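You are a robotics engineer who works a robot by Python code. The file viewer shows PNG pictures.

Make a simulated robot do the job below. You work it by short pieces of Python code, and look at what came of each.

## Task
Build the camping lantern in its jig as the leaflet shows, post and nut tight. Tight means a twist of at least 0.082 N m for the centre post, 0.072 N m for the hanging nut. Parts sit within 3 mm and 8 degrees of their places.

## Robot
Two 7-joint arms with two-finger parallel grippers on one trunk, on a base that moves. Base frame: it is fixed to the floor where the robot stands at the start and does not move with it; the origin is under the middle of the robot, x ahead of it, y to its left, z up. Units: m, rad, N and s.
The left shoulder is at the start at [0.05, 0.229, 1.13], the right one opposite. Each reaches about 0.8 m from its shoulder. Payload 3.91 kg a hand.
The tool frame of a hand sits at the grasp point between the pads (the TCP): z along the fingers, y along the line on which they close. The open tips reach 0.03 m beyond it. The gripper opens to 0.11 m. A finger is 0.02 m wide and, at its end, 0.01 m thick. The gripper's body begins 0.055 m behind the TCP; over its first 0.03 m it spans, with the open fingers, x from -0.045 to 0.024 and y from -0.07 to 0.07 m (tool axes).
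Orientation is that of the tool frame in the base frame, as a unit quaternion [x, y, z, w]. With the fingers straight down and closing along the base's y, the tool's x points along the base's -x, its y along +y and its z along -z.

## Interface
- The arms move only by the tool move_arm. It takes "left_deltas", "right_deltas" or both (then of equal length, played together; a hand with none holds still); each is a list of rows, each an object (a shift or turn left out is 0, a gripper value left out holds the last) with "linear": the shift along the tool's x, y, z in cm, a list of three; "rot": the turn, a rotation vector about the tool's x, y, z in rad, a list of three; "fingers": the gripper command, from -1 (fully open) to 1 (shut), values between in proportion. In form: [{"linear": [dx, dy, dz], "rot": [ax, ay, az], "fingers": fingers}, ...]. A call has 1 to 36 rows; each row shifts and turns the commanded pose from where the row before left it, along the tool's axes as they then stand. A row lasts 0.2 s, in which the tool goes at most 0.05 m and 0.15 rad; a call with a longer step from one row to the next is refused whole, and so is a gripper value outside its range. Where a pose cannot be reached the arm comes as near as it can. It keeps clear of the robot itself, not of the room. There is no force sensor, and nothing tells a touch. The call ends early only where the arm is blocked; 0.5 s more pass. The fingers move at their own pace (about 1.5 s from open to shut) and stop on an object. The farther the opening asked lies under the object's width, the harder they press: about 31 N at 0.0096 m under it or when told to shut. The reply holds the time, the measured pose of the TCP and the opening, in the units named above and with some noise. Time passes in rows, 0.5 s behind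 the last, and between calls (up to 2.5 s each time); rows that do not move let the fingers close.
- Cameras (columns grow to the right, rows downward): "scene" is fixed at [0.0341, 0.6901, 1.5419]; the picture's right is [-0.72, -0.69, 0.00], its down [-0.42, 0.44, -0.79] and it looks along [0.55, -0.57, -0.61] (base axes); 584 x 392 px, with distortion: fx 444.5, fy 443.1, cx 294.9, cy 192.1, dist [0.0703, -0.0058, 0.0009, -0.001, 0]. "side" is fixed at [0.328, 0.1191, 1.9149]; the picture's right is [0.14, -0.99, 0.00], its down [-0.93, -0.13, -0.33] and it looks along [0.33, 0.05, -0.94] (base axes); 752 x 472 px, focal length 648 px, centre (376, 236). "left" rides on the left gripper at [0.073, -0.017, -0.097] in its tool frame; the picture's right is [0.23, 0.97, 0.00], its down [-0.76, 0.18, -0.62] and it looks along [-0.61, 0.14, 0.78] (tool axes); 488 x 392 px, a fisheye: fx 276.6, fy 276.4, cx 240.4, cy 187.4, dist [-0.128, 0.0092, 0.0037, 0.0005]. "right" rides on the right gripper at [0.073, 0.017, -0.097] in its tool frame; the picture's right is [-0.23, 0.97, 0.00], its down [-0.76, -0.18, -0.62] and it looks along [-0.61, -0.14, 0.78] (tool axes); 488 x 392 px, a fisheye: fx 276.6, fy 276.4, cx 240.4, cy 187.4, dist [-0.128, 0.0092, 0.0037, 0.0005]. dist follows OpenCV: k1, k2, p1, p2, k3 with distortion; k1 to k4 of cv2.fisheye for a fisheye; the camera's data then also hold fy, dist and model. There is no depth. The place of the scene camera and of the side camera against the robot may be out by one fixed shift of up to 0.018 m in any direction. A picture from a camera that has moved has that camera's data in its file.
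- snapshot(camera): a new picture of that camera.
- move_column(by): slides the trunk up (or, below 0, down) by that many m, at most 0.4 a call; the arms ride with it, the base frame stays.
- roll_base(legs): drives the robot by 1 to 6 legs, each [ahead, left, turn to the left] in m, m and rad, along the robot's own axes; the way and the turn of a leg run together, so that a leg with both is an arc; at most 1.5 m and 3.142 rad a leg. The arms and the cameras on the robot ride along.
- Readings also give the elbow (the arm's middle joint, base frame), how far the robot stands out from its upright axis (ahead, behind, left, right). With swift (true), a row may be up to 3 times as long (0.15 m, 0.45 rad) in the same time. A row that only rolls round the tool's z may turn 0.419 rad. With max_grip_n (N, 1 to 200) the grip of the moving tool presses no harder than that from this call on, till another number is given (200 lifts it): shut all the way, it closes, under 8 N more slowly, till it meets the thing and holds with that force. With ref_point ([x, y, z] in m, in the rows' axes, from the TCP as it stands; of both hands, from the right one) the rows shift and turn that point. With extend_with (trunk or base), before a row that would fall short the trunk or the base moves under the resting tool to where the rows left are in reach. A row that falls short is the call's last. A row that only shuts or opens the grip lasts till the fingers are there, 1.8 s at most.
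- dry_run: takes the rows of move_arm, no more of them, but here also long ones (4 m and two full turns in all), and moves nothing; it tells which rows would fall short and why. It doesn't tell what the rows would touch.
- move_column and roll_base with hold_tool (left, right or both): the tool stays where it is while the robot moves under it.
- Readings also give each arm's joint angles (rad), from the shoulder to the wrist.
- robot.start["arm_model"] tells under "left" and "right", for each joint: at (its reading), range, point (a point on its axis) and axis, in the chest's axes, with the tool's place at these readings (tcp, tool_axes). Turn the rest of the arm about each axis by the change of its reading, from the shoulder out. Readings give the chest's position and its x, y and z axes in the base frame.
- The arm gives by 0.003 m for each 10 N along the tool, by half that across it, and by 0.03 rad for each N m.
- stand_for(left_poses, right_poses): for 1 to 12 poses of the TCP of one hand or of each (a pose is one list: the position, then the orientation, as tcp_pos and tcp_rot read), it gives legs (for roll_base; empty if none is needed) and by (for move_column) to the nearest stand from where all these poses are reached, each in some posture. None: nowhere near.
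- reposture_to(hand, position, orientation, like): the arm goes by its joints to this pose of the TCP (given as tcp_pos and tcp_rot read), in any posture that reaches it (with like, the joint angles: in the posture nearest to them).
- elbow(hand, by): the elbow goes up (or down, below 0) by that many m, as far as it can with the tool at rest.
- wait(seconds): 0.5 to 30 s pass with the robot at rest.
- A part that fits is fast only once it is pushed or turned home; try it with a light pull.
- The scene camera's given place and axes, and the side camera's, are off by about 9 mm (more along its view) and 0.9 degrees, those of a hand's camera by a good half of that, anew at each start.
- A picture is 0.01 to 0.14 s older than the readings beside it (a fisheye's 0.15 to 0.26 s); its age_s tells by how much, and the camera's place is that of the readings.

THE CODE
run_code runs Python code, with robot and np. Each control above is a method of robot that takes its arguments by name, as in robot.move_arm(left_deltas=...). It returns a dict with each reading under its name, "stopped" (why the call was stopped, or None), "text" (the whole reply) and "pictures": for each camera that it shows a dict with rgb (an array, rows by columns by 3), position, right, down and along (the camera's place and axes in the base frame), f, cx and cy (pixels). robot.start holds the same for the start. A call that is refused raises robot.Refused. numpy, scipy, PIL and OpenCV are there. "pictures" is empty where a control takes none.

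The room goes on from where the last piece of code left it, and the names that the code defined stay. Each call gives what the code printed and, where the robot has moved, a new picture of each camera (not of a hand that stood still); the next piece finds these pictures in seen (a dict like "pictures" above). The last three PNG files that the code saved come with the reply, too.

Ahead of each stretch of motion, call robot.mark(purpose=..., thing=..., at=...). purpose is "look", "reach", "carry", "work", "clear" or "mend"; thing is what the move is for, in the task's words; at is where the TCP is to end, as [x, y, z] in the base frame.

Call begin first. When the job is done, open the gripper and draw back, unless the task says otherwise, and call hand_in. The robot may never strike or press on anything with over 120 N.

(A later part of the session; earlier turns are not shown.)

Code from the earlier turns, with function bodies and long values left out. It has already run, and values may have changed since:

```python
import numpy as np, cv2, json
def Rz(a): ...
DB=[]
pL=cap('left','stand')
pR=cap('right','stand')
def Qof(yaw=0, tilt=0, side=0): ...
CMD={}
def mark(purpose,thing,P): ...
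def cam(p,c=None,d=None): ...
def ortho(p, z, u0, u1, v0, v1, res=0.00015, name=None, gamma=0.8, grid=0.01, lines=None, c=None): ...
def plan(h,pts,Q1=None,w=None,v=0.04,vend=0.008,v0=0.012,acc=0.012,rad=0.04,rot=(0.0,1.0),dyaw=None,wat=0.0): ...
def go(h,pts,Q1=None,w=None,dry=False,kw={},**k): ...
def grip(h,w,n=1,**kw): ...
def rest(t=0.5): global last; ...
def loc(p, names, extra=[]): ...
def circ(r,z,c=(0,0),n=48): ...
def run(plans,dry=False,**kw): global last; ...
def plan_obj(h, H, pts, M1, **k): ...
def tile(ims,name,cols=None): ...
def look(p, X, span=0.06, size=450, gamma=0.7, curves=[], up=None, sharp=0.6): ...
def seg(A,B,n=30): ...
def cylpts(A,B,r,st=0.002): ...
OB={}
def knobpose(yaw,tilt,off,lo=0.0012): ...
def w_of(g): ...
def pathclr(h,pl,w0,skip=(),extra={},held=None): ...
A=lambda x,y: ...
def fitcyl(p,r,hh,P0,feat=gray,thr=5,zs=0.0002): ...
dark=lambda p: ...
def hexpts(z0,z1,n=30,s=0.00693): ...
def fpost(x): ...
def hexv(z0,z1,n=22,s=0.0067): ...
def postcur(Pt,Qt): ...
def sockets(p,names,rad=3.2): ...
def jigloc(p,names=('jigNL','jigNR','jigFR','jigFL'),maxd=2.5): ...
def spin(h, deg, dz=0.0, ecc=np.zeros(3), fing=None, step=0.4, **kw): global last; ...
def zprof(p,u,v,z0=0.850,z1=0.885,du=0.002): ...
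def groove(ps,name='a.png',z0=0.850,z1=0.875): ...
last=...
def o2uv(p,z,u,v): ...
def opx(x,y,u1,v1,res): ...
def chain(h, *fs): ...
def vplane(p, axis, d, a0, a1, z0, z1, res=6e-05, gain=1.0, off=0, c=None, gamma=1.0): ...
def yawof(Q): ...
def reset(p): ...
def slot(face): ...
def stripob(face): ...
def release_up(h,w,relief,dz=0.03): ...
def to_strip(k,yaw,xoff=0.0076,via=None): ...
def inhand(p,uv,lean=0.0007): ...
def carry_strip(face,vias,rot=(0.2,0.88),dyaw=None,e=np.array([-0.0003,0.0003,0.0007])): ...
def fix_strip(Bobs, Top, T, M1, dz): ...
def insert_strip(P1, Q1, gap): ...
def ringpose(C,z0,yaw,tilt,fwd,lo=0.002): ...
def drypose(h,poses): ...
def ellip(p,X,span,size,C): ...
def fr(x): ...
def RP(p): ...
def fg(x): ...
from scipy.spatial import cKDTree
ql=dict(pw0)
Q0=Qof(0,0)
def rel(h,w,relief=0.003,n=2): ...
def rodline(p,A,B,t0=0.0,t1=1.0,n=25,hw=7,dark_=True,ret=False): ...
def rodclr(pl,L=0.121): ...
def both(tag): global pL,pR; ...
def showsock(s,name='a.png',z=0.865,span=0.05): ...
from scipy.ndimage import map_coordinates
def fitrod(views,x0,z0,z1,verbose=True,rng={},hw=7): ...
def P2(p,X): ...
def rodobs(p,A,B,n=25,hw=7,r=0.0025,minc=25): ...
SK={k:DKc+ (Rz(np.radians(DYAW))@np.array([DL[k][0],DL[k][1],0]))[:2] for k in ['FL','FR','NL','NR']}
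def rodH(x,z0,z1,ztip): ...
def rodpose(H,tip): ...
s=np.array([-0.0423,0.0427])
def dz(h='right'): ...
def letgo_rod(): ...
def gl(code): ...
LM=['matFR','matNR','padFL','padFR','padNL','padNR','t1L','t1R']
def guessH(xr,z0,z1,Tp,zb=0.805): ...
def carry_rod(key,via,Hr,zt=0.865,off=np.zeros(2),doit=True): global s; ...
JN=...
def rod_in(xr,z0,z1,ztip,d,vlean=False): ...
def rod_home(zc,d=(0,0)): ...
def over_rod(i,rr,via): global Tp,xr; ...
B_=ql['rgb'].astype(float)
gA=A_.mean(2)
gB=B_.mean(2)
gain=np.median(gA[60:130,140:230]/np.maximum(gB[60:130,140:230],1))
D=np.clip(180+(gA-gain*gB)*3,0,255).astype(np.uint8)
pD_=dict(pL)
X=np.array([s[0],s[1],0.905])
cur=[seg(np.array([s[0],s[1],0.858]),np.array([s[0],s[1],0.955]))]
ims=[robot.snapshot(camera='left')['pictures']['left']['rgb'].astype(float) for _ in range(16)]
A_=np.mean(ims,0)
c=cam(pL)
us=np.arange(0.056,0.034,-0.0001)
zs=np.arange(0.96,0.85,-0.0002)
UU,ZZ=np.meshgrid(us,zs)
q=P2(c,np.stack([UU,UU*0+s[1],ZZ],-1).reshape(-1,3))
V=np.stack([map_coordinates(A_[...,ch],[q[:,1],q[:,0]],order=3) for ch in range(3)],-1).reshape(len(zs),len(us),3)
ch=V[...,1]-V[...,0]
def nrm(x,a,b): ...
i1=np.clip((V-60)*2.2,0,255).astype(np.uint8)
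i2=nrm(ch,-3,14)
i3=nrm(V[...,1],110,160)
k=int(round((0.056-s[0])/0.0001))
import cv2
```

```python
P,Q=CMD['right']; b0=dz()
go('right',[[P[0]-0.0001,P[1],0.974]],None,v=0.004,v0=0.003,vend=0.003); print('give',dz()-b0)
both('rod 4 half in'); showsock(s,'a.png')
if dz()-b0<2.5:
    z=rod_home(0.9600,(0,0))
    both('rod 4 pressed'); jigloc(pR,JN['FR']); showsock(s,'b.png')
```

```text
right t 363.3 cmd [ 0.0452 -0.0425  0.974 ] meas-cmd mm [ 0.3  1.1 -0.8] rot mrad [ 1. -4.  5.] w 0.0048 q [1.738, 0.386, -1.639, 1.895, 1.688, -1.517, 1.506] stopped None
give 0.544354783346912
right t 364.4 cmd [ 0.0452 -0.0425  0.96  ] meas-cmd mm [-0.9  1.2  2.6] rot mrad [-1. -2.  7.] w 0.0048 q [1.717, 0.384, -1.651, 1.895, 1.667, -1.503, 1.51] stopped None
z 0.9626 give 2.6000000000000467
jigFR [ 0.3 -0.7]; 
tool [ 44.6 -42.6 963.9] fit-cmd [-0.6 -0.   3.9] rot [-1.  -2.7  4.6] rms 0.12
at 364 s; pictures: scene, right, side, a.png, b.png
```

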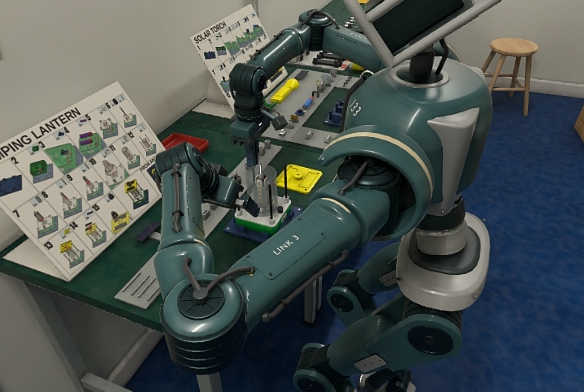

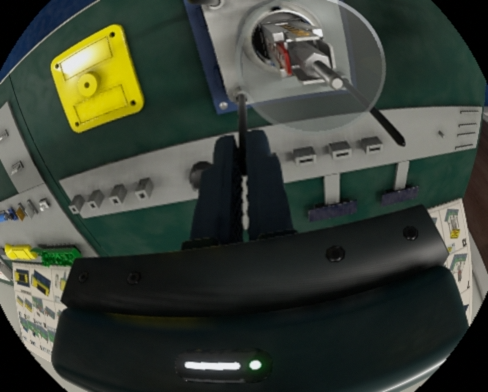

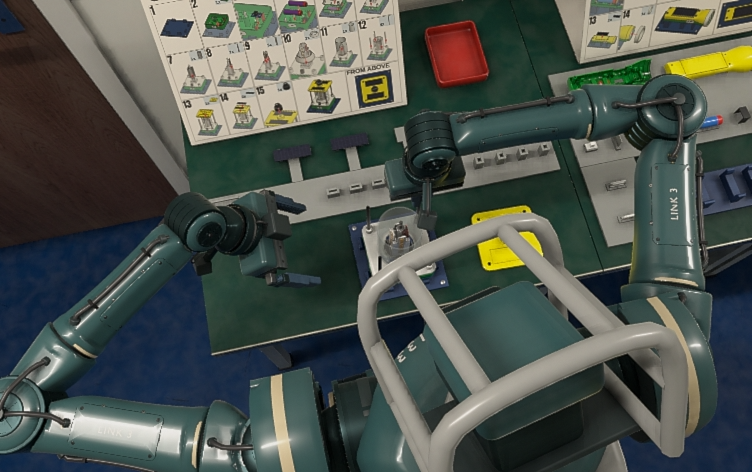

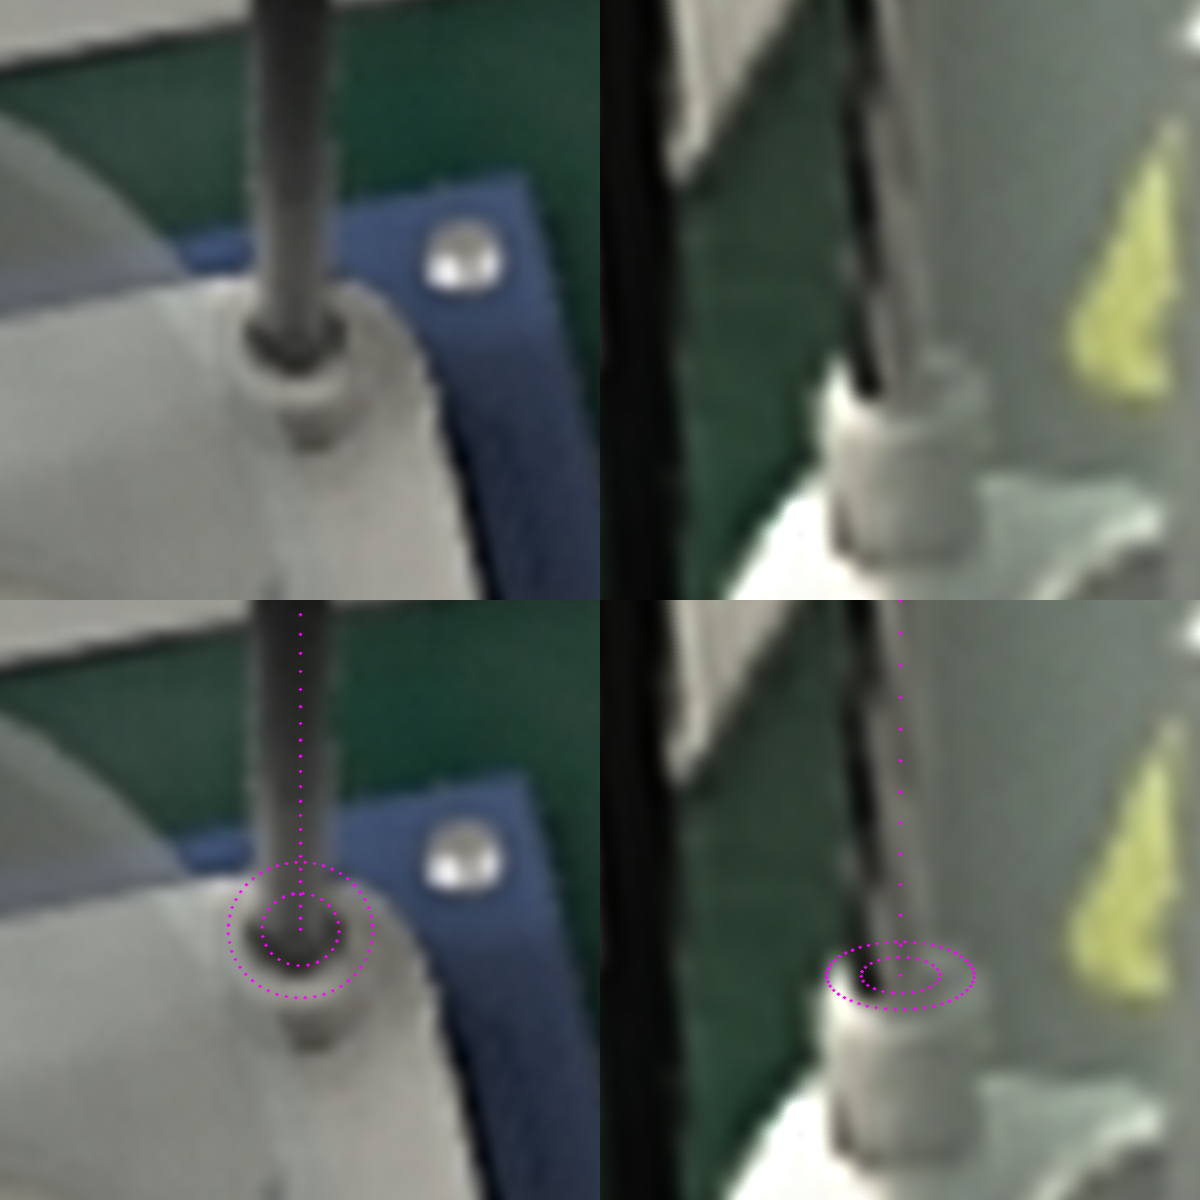

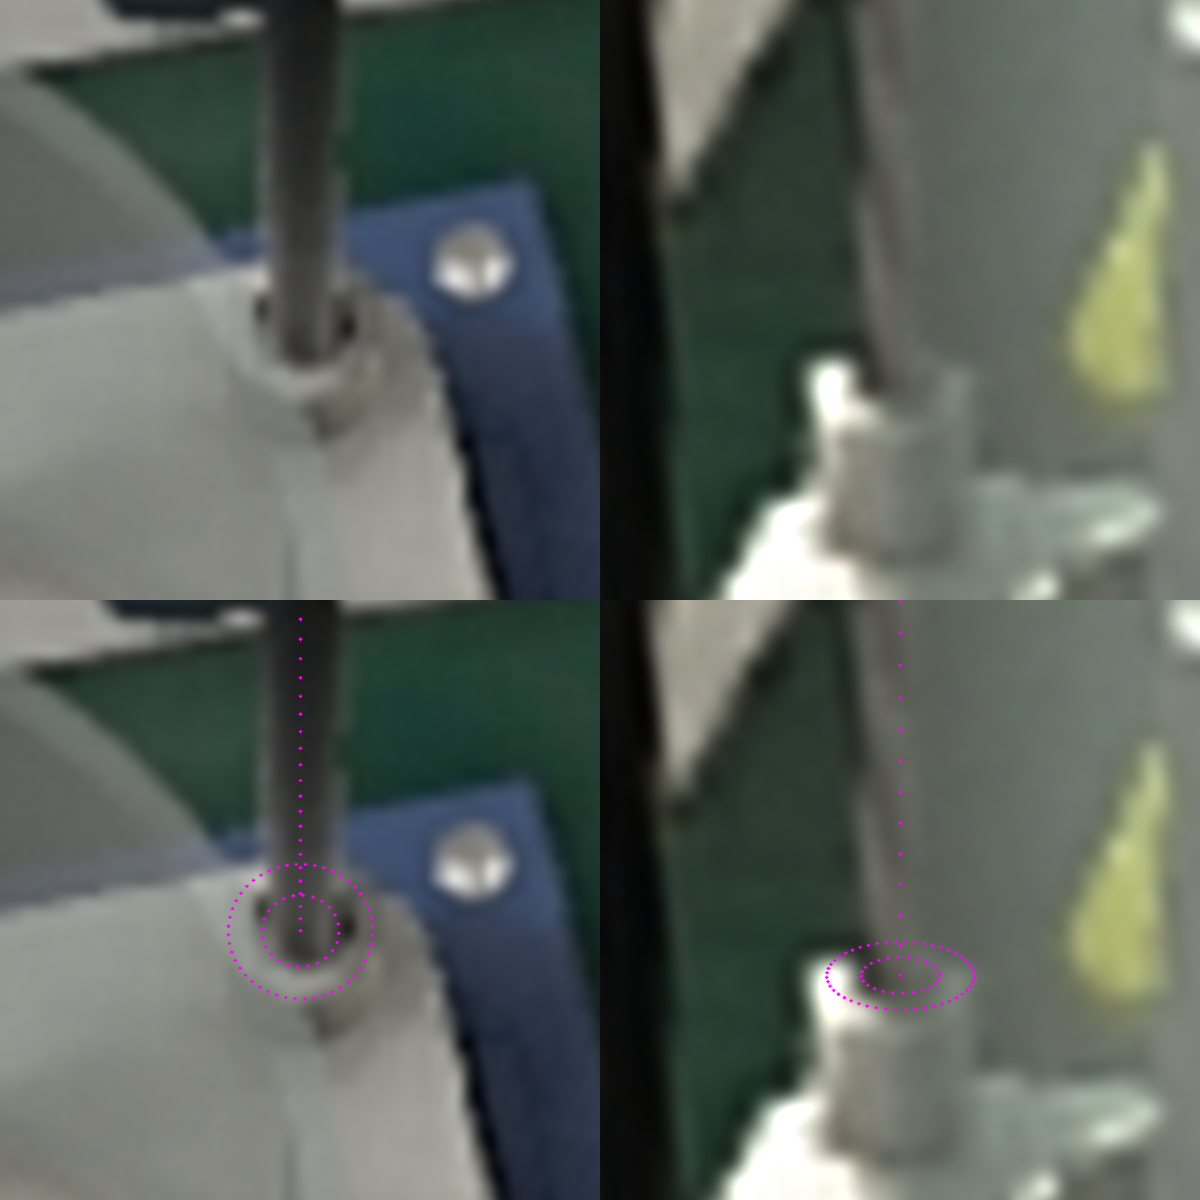

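```python
letgo_rod()
both('rods in'); pRr,pLr=pR,pL
print(jigloc(pR,('jigFR','jigFL','jigNR')) )
OB['rFR']=np.array([[s[0],s[1],z] for z in np.linspace(0.85,0.957,50)])
for k in SK:
    try: print(k,end=' '); fitrod([cam(pR),cam(pL)],[*SK[k],*SK[k]],0.868,0.948,hw=3)
    except Exception as e: print(e)
X=np.array([0,0,0.91])
tile([look(pL,X,span=0.17,size=800,gamma=1.2,up=np.array([0,0,1.])),look(pR,X,span=0.2,size=800,gamma=0.8)],'a.png')
idx=[i for i,p in enumerate(DB) if p.get('tag') in ('rod over NR','rod half in','rod 3 released','rod 3 pressed','rod over FR','rods in','rod 1 released')]
print([(i,DB[i]['tag']) for i in idx])
```

```text
right t 366.0 cmd [ 0.0447 -0.0425  1.012 ] meas-cmd mm [ 0.   0.6 -0.9] rot mrad [-1. -4.  5.] w 0.0137 q [1.789, 0.384, -1.574, 1.874, 1.759, -1.583, 1.496] stopped None
jigFR [0.1 1.4]; jigFL [2.1 0. ]; 
tool [  44.   -42.4 1011.1] fit-cmd [-0.7  0.1 -0.9] rot [-0.6 -2.6  2.6] rms 0.93
(array([ 0.044 , -0.0424,  1.0111]), array([[-0.9996, -0.0026,  0.027 ],
       [-0.0026,  1.    , -0.0006],
       [-0.027 , -0.0006, -0.9996]]))
FL rod at z0 [44.64 44.05] at z1 [44.89 44.31] lean deg [0.18 0.19] n [12, 25] mad 0.15 w [1.03 1.1 ]
FR rod at z0 [ 52.1  -44.11] at z1 [ 45.61 -42.36] lean deg [-4.65  1.25] n [15, 13] mad 0.15 w [1.04 0.96]
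NL rod at z0 [ -279.99 -1555.04] at z1 [ -304.84 -2208.03] lean deg [ -17.8  -467.67] n [0, 0] mad nan w [nan nan]
NR rod at z0 [ -52.56 -200.83] at z1 [-38.9  -16.51] lean deg [  9.79 132.01] n [1, 18] mad 0.1 w [0.84 1.26]
[(203, 'rod 1 released'), (207, 'rod half in'), (212, 'rod over NR'), (213, 'rod half in'), (214, 'rod 3 pressed'), (215, 'rod 3 released'), (218, 'rod over FR'), (221, 'rods in')]
at 366 s; pictures: scene, right, side, a.png
```

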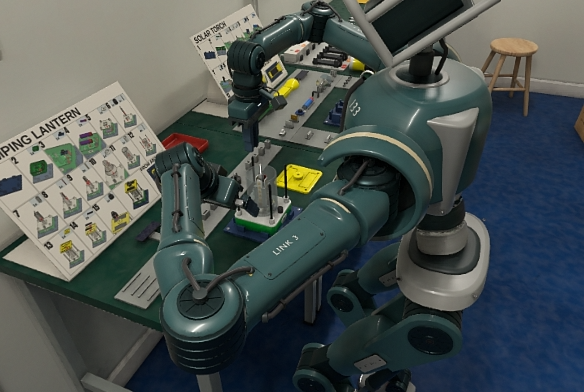

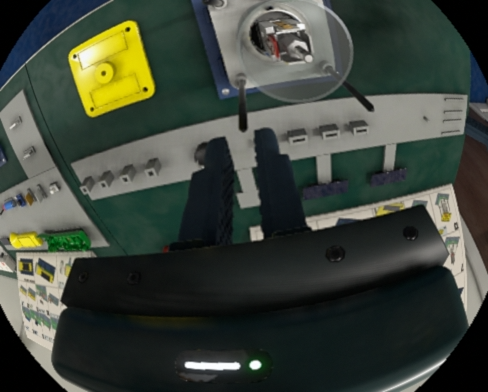

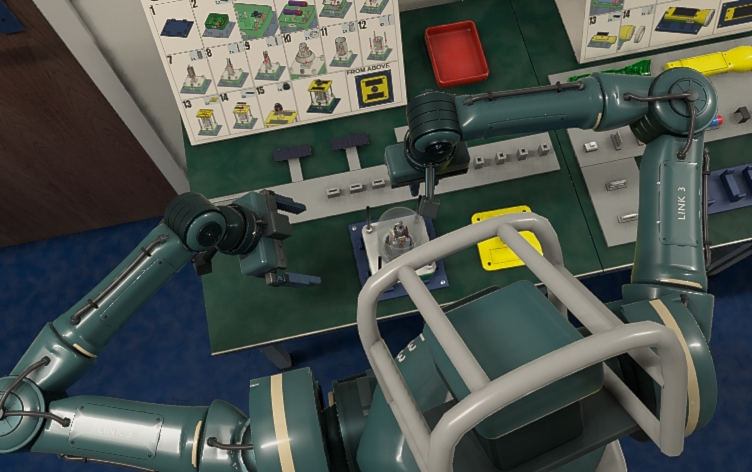

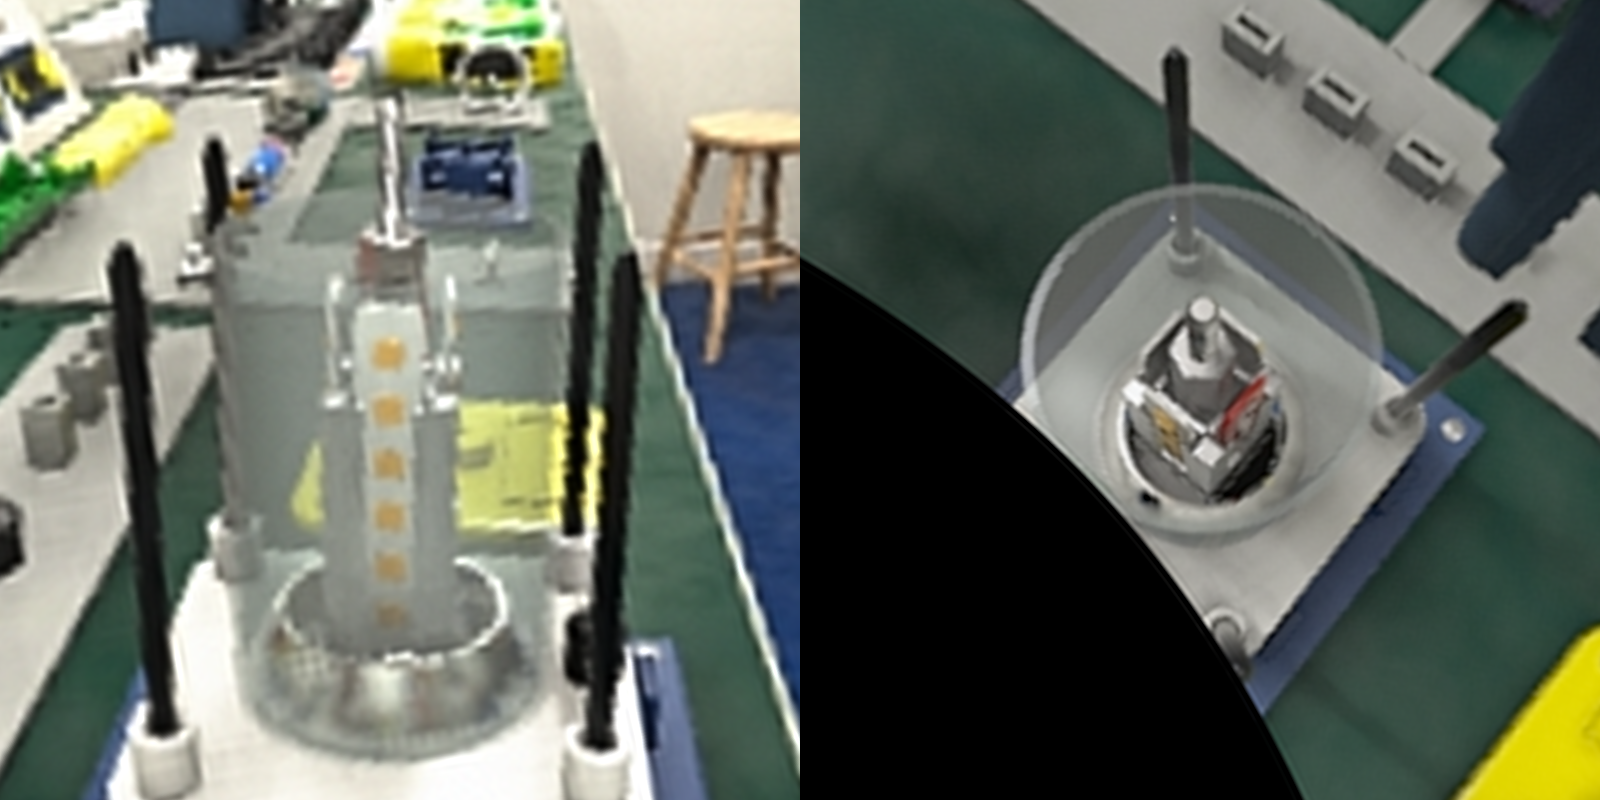

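```python
Xt=np.array([-0.008,-0.199,0.808])
tile([look(DB[i],Xt,span=0.15,size=700,gamma=1.0) for i in (213,215,220,221)],'a.png',2)
tile([ortho(DB[i],0.805,-0.07,0.055,-0.26,-0.135,res=0.00018,name=None,gamma=1.0,grid=0.01) for i in (213,215,220,221)],'b.png',2)
```

```text
at 366 s; pictures: a.png, b.png
```

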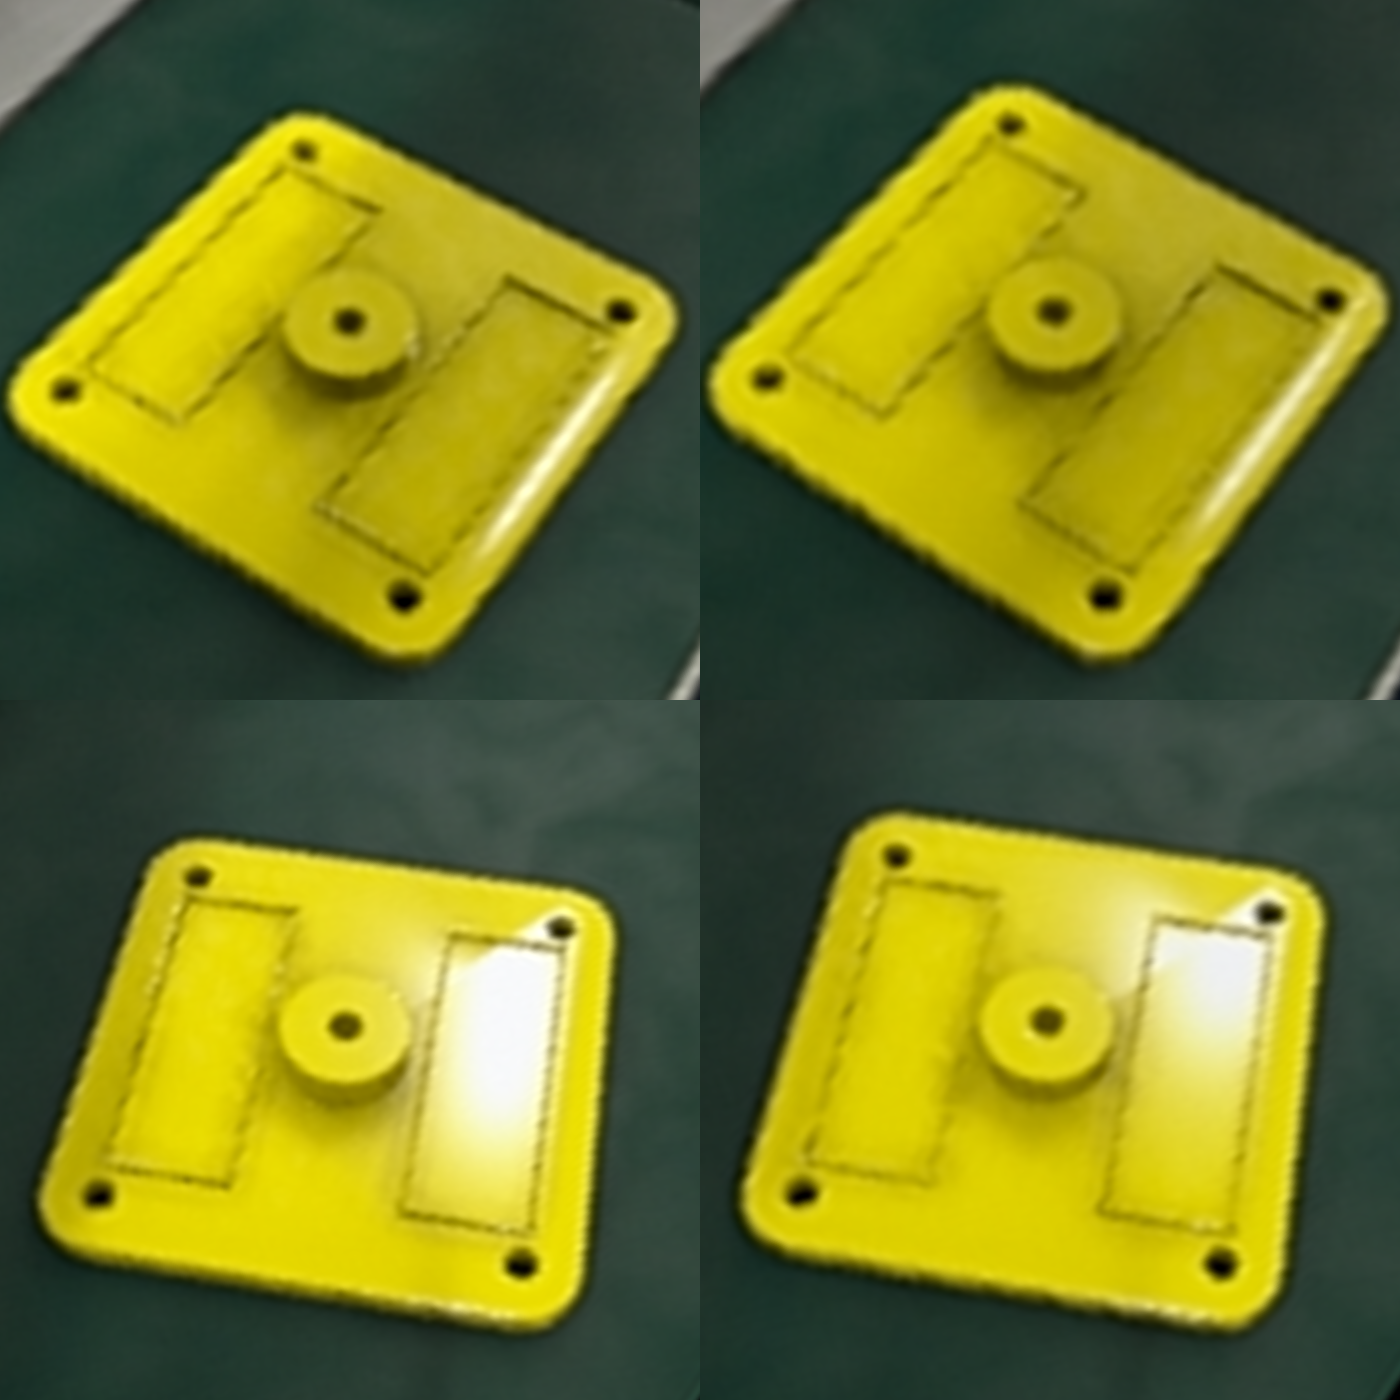

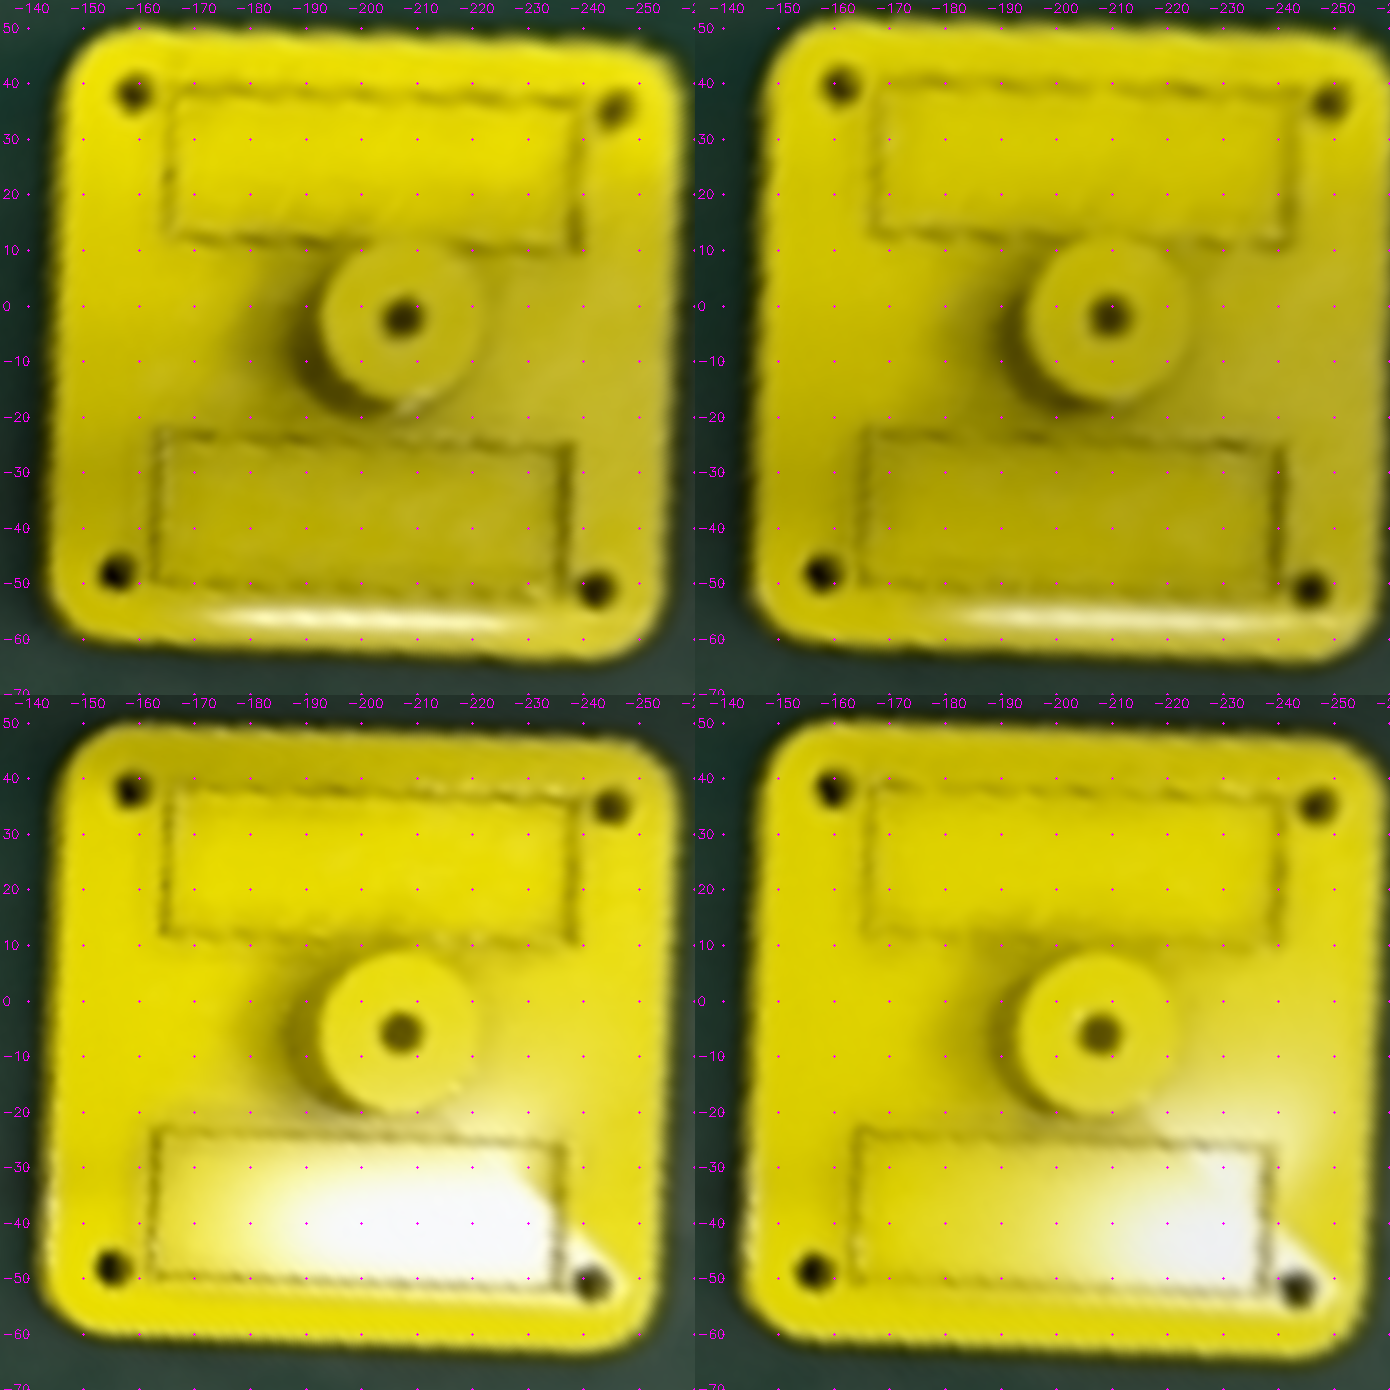

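```python
TC=np.array([-0.0072,-0.1998])
pl=plan('right',[[0.035,-0.09,1.012],[TC[0],TC[1]+0.01,0.96],[TC[0],TC[1],0.90],[TC[0],TC[1],0.862]],Qof(-2,0),w=0.046,wat=0.1,v=0.04)
pc=pathclr('right',pl,0.046); print(pc)
if pc[0][0]>8:
    mark('reach','yellow top',[TC[0],TC[1],0.8365]); run({'right':pl}); rest(0.5)
    both('above top'); Tp=loc(pR,['jigNR','jigFR','matNR'])
    pT1=pR
    tile([ortho(pR,0.805,-0.07,0.055,-0.26,-0.135,res=0.00016,name=None,gamma=1.0,grid=0.01),ortho(pR,0.8155,-0.07,0.055,-0.26,-0.135,res=0.00016,name=None,gamma=1.0,grid=0.01)],'a.png',2)
```

```text
[(23.5, 'rFR', 'tip', [0.035, -0.084, 1.009]), (34.6, 'globe', 'tip', [0.041, -0.059, 1.012]), (38.7, 'post', 'tip', [0.041, -0.059, 1.012]), (52.2, 'sB', 'tip', [0.041, -0.059, 1.012])]
right t 368.2 cmd [-0.0072 -0.1998  0.862 ] meas-cmd mm [ 1.4  0.4 -1.2] rot mrad [-1. -4.  7.] w 0.0458 q [1.576, 0.935, -1.854, 2.264, 1.388, -1.36, 1.389] stopped None
jigNR [ 0.5 -0.5]; jigFR [ 1.2 -0.6]; matNR [0. 0.]; 
tool [  -6.2 -200.2  861.4] fit-cmd [ 1.  -0.4 -0.6] rot [-2.8 -4.6  4.1] rms 0.28
at 369 s; pictures: scene, right, side, a.png
```

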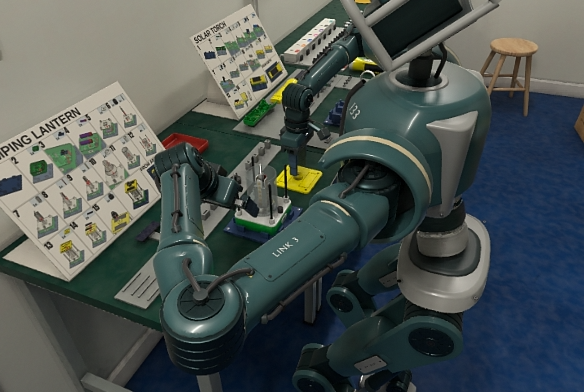

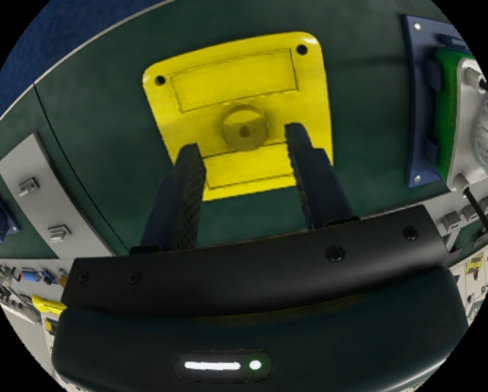

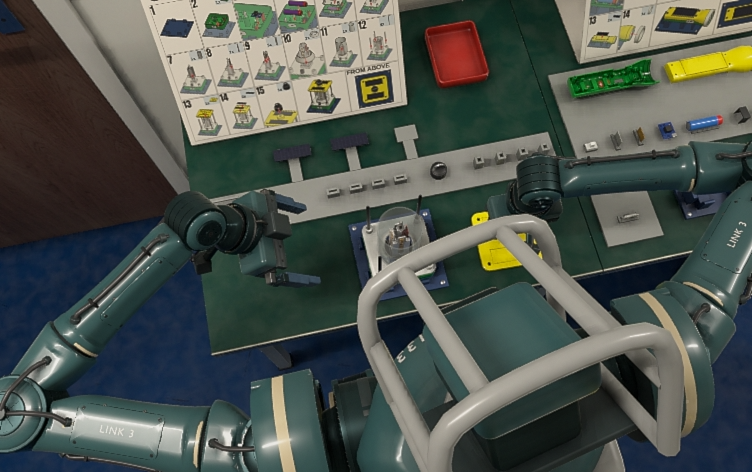

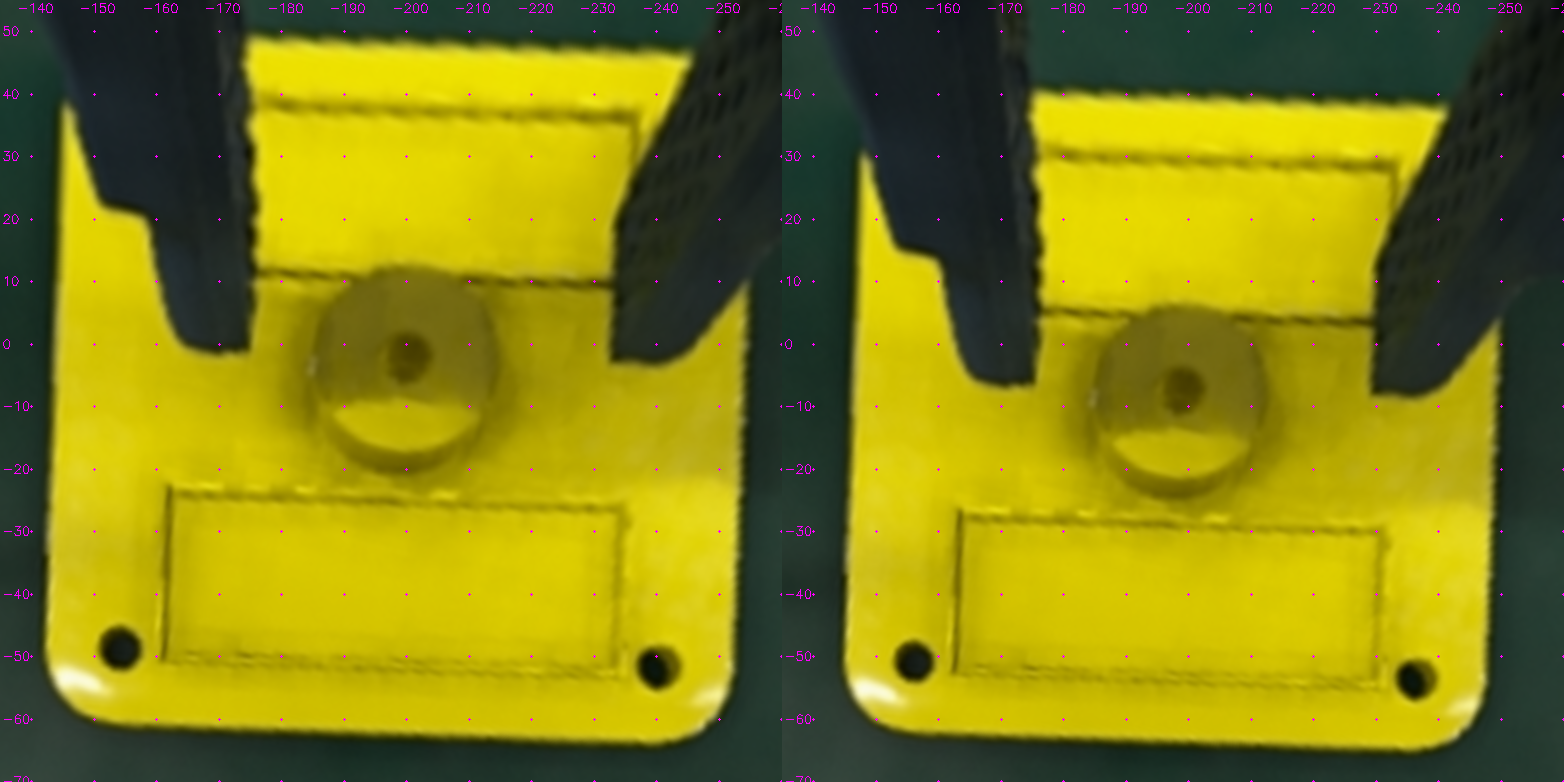

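```python
go('right',[[-0.0081,-0.1986,0.8372]],None,v=0.012,vend=0.004)
grip('right',0,max_grip_n=20)
rest(0.5)
both('top gripped'); Tp=loc(pR,['jigNR','jigFR','matNR']); pT2=pR
tile([ortho(pR,0.805,-0.07,0.055,-0.26,-0.135,res=0.00016,name=None,gamma=1.0,grid=0.01),ortho(pR,0.8155,-0.07,0.055,-0.26,-0.135,res=0.00016,name=None,gamma=1.0,grid=0.01)],'a.png',2)
```

```text
right t 369.6 cmd [-0.0081 -0.1986  0.8372] meas-cmd mm [ 1.3  0.8 -0.6] rot mrad [-1. -4.  7.] w 0.0458 q [1.506, 0.911, -1.89, 2.232, 1.299, -1.309, 1.405] stopped None
right t 370.9 cmd [-0.0081 -0.1986  0.8372] meas-cmd mm [ 1.3  0.7 -0.4] rot mrad [-1. -4.  7.] w 0.0274 q [1.506, 0.911, -1.89, 2.232, 1.299, -1.309, 1.405] stopped None
jigNR [-0.1 -1.1]; jigFR [0.8 0.2]; matNR [-0. -0.]; 
tool [  -7.2 -198.3  837.4] fit-cmd [0.9 0.3 0.2] rot [-3.2 -4.6  4.3] rms 0.32
at 371 s; pictures: scene, right, side, a.png
```

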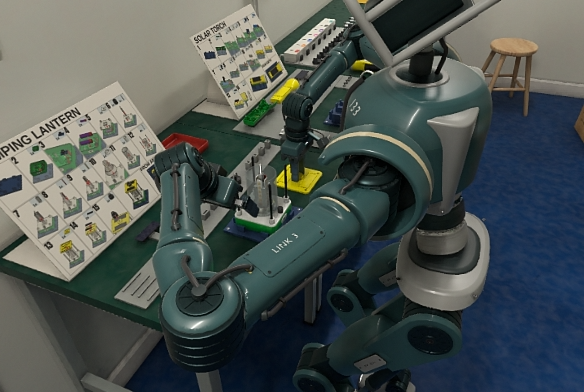

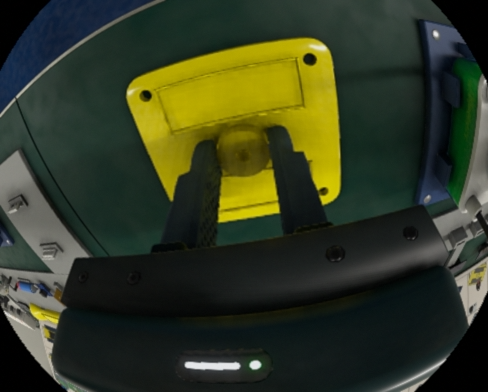

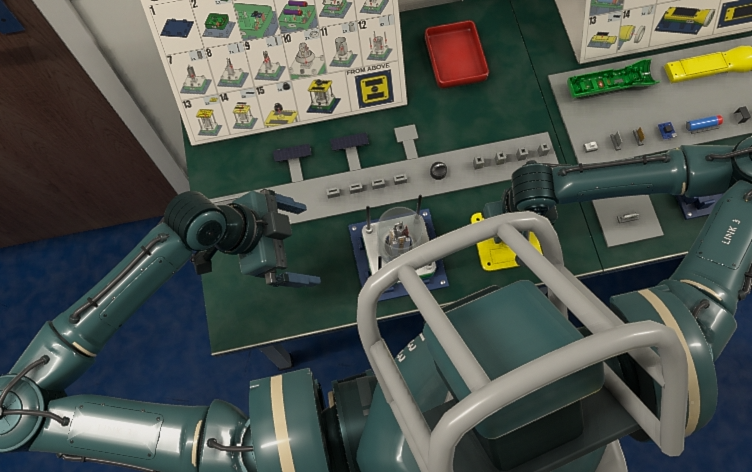

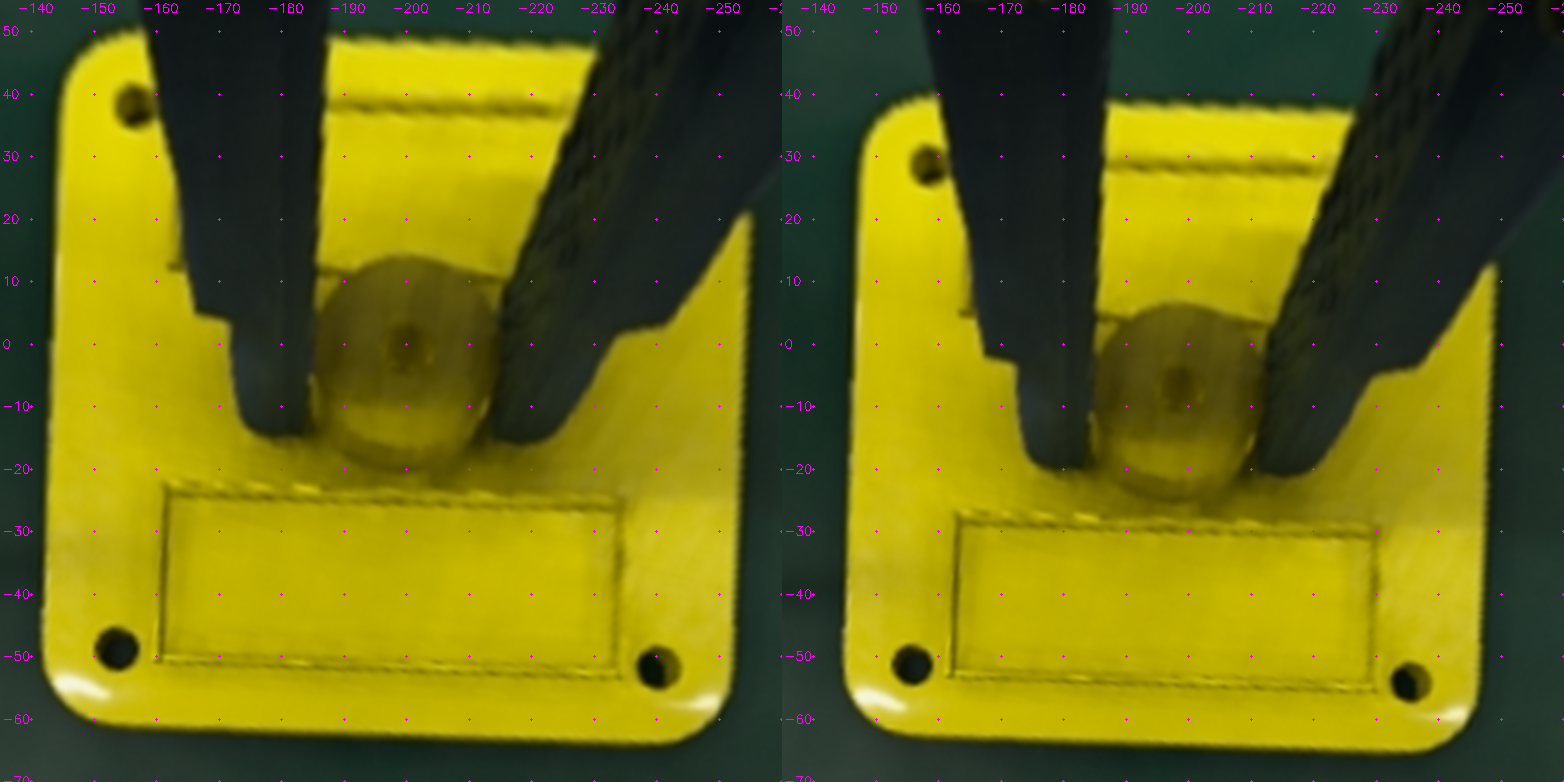

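```python
X=np.array([0.002,0.0005,0.972])
a=look(pRr,X,span=0.03,size=600,gamma=1.0,curves=[circ(0.003,0.9748,c=(0.002,0.0005),n=24)])
b=look(pLr,X,span=0.05,size=600,gamma=1.0,up=np.array([0,0,1.]),curves=[circ(0.003,0.9748,c=(0.002,0.0005),n=24),circ(0.003,0.955,c=(0.002,0.0005),n=24)])
ims=[a,b]
for i in (220,215):
    ims.append(look(DB[i],X,span=0.03,size=600,gamma=1.0,curves=[circ(0.003,0.9748,c=(0.002,0.0005),n=24)]))
tile(ims,'a.png',2)
Ctop=np.array([-0.0069,-0.19835,0.800]); Mtop=Rz(np.radians(-1.9))
Htop=(Tp[1].T@(Ctop-Tp[0]),Tp[1].T@Mtop); print(Htop)
```

```text
(array([-0.0001,  0.0001,  0.0374]), array([[-1.    , -0.0025, -0.0047],
       [-0.0025,  1.    , -0.003 ],
       [ 0.0047, -0.003 , -1.    ]]))
at 371 s; pictures: a.png
```

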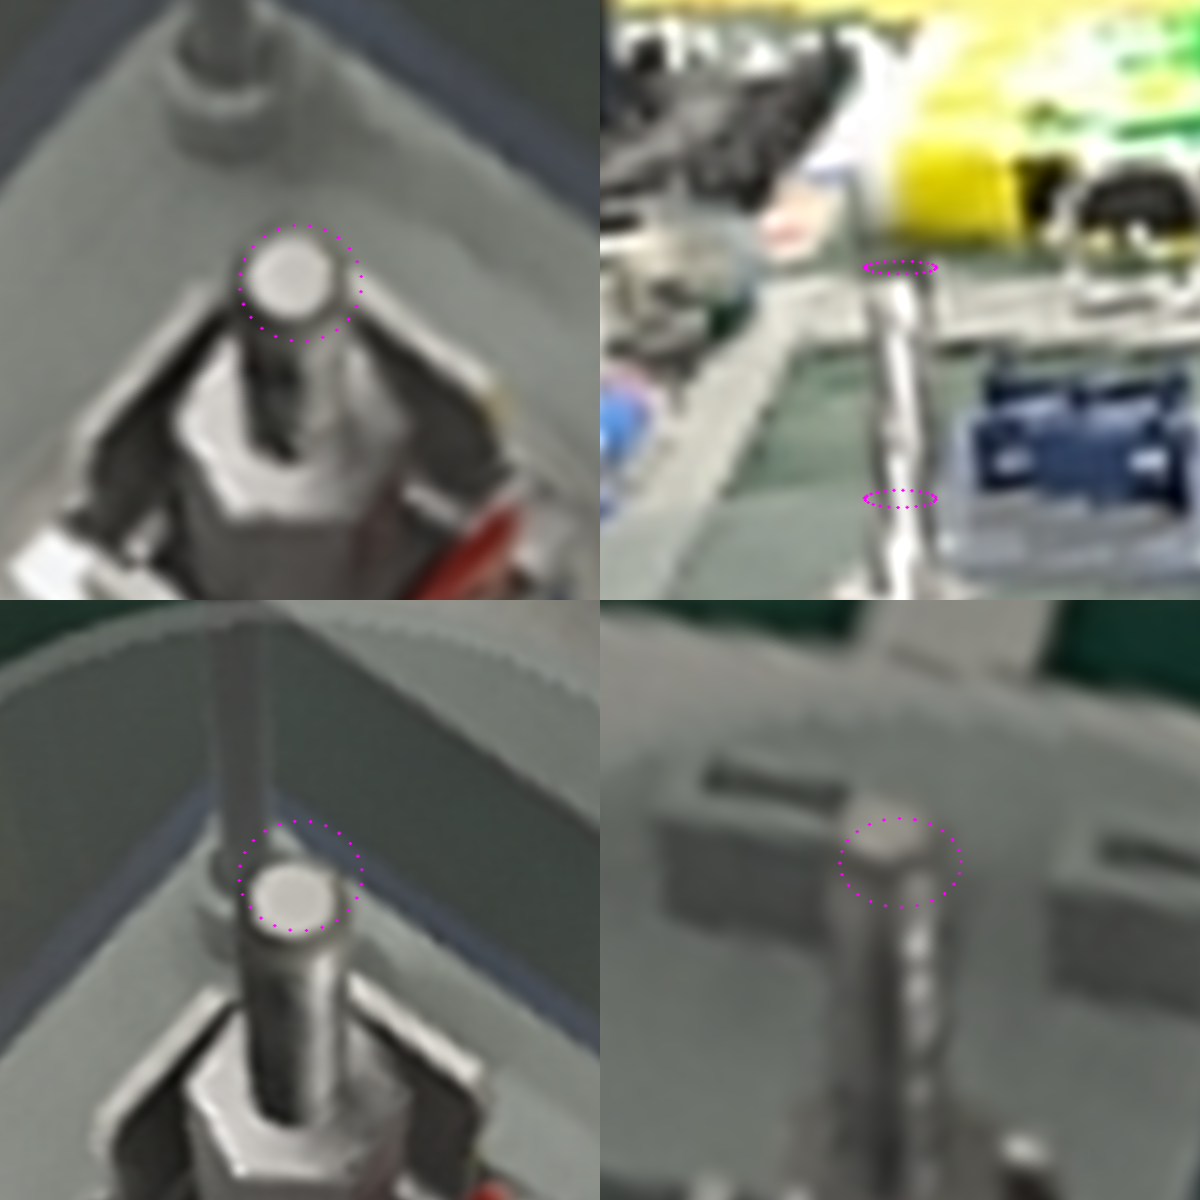

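```python
LC=np.array([0.0019,0.0008])
M1=Rz(np.radians(0.5))
pl=plan_obj('right',Htop,[[-0.0075,-0.1985,0.84],[-0.006,-0.175,0.985],[0.0,-0.06,0.998],[LC[0],LC[1],0.996],[LC[0],LC[1],0.9805]],M1,v=0.035,v0=0.005,vend=0.005,rad=0.025)
for P_,Q_ in pl[0]: print(np.round(P_+Q_@Htop[0],4))
g_=np.linspace(-0.055,0.055,23); TPc=np.array([[a,b,0] for a in g_ for b in g_])
ps=[P_+Q_@Htop[0] for P_,Q_ in pl[0]]
T_=cKDTree(np.vstack([OB[k] for k in ('post','globe','rFR','rNR','rFL','rNL','deck')]))
print(min(T_.query(TPc+a+(b-a)*t)[0].min() for a,b in zip(ps[:-2],ps[1:-1]) for t in np.linspace(0,1,5)))
print(run({'right':pl},dry=True))
```

```text
[-0.0078 -0.1985  0.8103]
[-0.0076 -0.198   0.832 ]
[-0.0073 -0.1946  0.8638]
[-0.0069 -0.1892  0.8973]
[-0.0066 -0.1838  0.9308]
[-0.0062 -0.1782  0.9642]
[-0.005  -0.1555  0.9869]
[-0.0032 -0.1219  0.991 ]
[-0.0015 -0.0883  0.9948]
[ 0.0001 -0.0545  0.9973]
[ 0.0012 -0.0225  0.9967]
[ 0.0018 -0.0023  0.9902]
[0.0019 0.0008 0.9805]
0.015250609862276145
13 rows every row is in reach
None
at 371 s; pictures: scene, side
```

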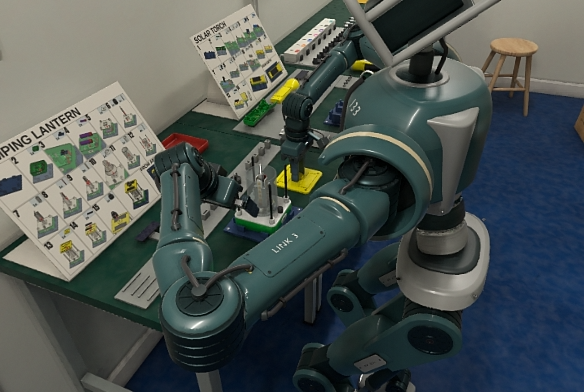

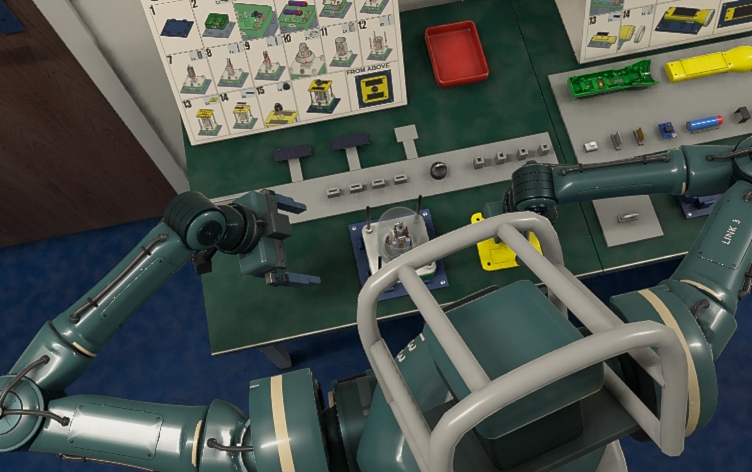

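```python
mark('carry','yellow top',[LC[0],LC[1],0.986])
run({'right':pl}); rest(0.5)
both('top over post'); pT3=pR
Tp=jigloc(pR,('jigNL','jigNR'))
def topcur(C,M):
    cur=[]
    for a_ in (-1,1):
        for b_ in (-1,1):
            c_=C+M@np.array([a_*0.0431,b_*0.0431,0.005]); cur.append(circ(0.0033,c_[2],c=c_[:2],n=16))
    for z_ in (0,0.005):
        e=[]
        for (a_,b_,t0) in ((1,1,0),(-1,1,90),(-1,-1,180),(1,-1,270)):
            for t in np.radians(np.linspace(t0,t0+90,8)): e.append([a_*0.043+0.012*np.cos(t),b_*0.043+0.012*np.sin(t),z_])
        e=np.array(e+[e[0]]); e=np.vstack([np.linspace(p0,p1,max(2,int(np.linalg.norm(p1-p0)/0.004))) for p0,p1 in zip(e[:-1],e[1:])])
        cur.append(C+e@M.T)
    return cur
C_=Tp[0]+Tp[1]@Htop[0]; M_=Tp[1]@Htop[1]; print(C_,yawof(Tp[1]),np.degrees(np.arctan2(M_[1,0],M_[0,0])),M_[2])
X=np.array([0.002,0.0,0.965])
tile([look(pL,X,span=0.16,size=800,gamma=1.2,up=np.array([0,0,1.])),look(pL,X,span=0.16,size=800,gamma=1.2,up=np.array([0,0,1.]),curves=topcur(C_,M_))],'a.png')
tile([look(pR,X+[-0.02,0,0],span=0.16,size=800,gamma=0.9),look(pR,X+[-0.02,0,0],span=0.16,size=800,gamma=0.9,curves=topcur(C_,M_))],'b.png')
```

```text
right t 374.4 cmd [0.0016 0.0008 1.0179] meas-cmd mm [-0.8  0.5 -1.8] rot mrad [1. 3. 2.] w 0.0273 q [1.857, 0.248, -1.597, 1.892, 1.843, -1.529, 1.632] stopped None
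jigNL [0.1 0.3]; jigNR [-0.2  0.5]; 
tool [   1.1    0.8 1017. ] fit-cmd [-0.5 -0.  -0.9] rot [0.4 2.6 1.1] rms 0.14
[0.0013 0.0008 0.9796] 0.7054967636483191 0.5604576777758052 [-0.0026  0.0005  1.    ]
at 375 s; pictures: scene, right, side, a.png, b.png
```

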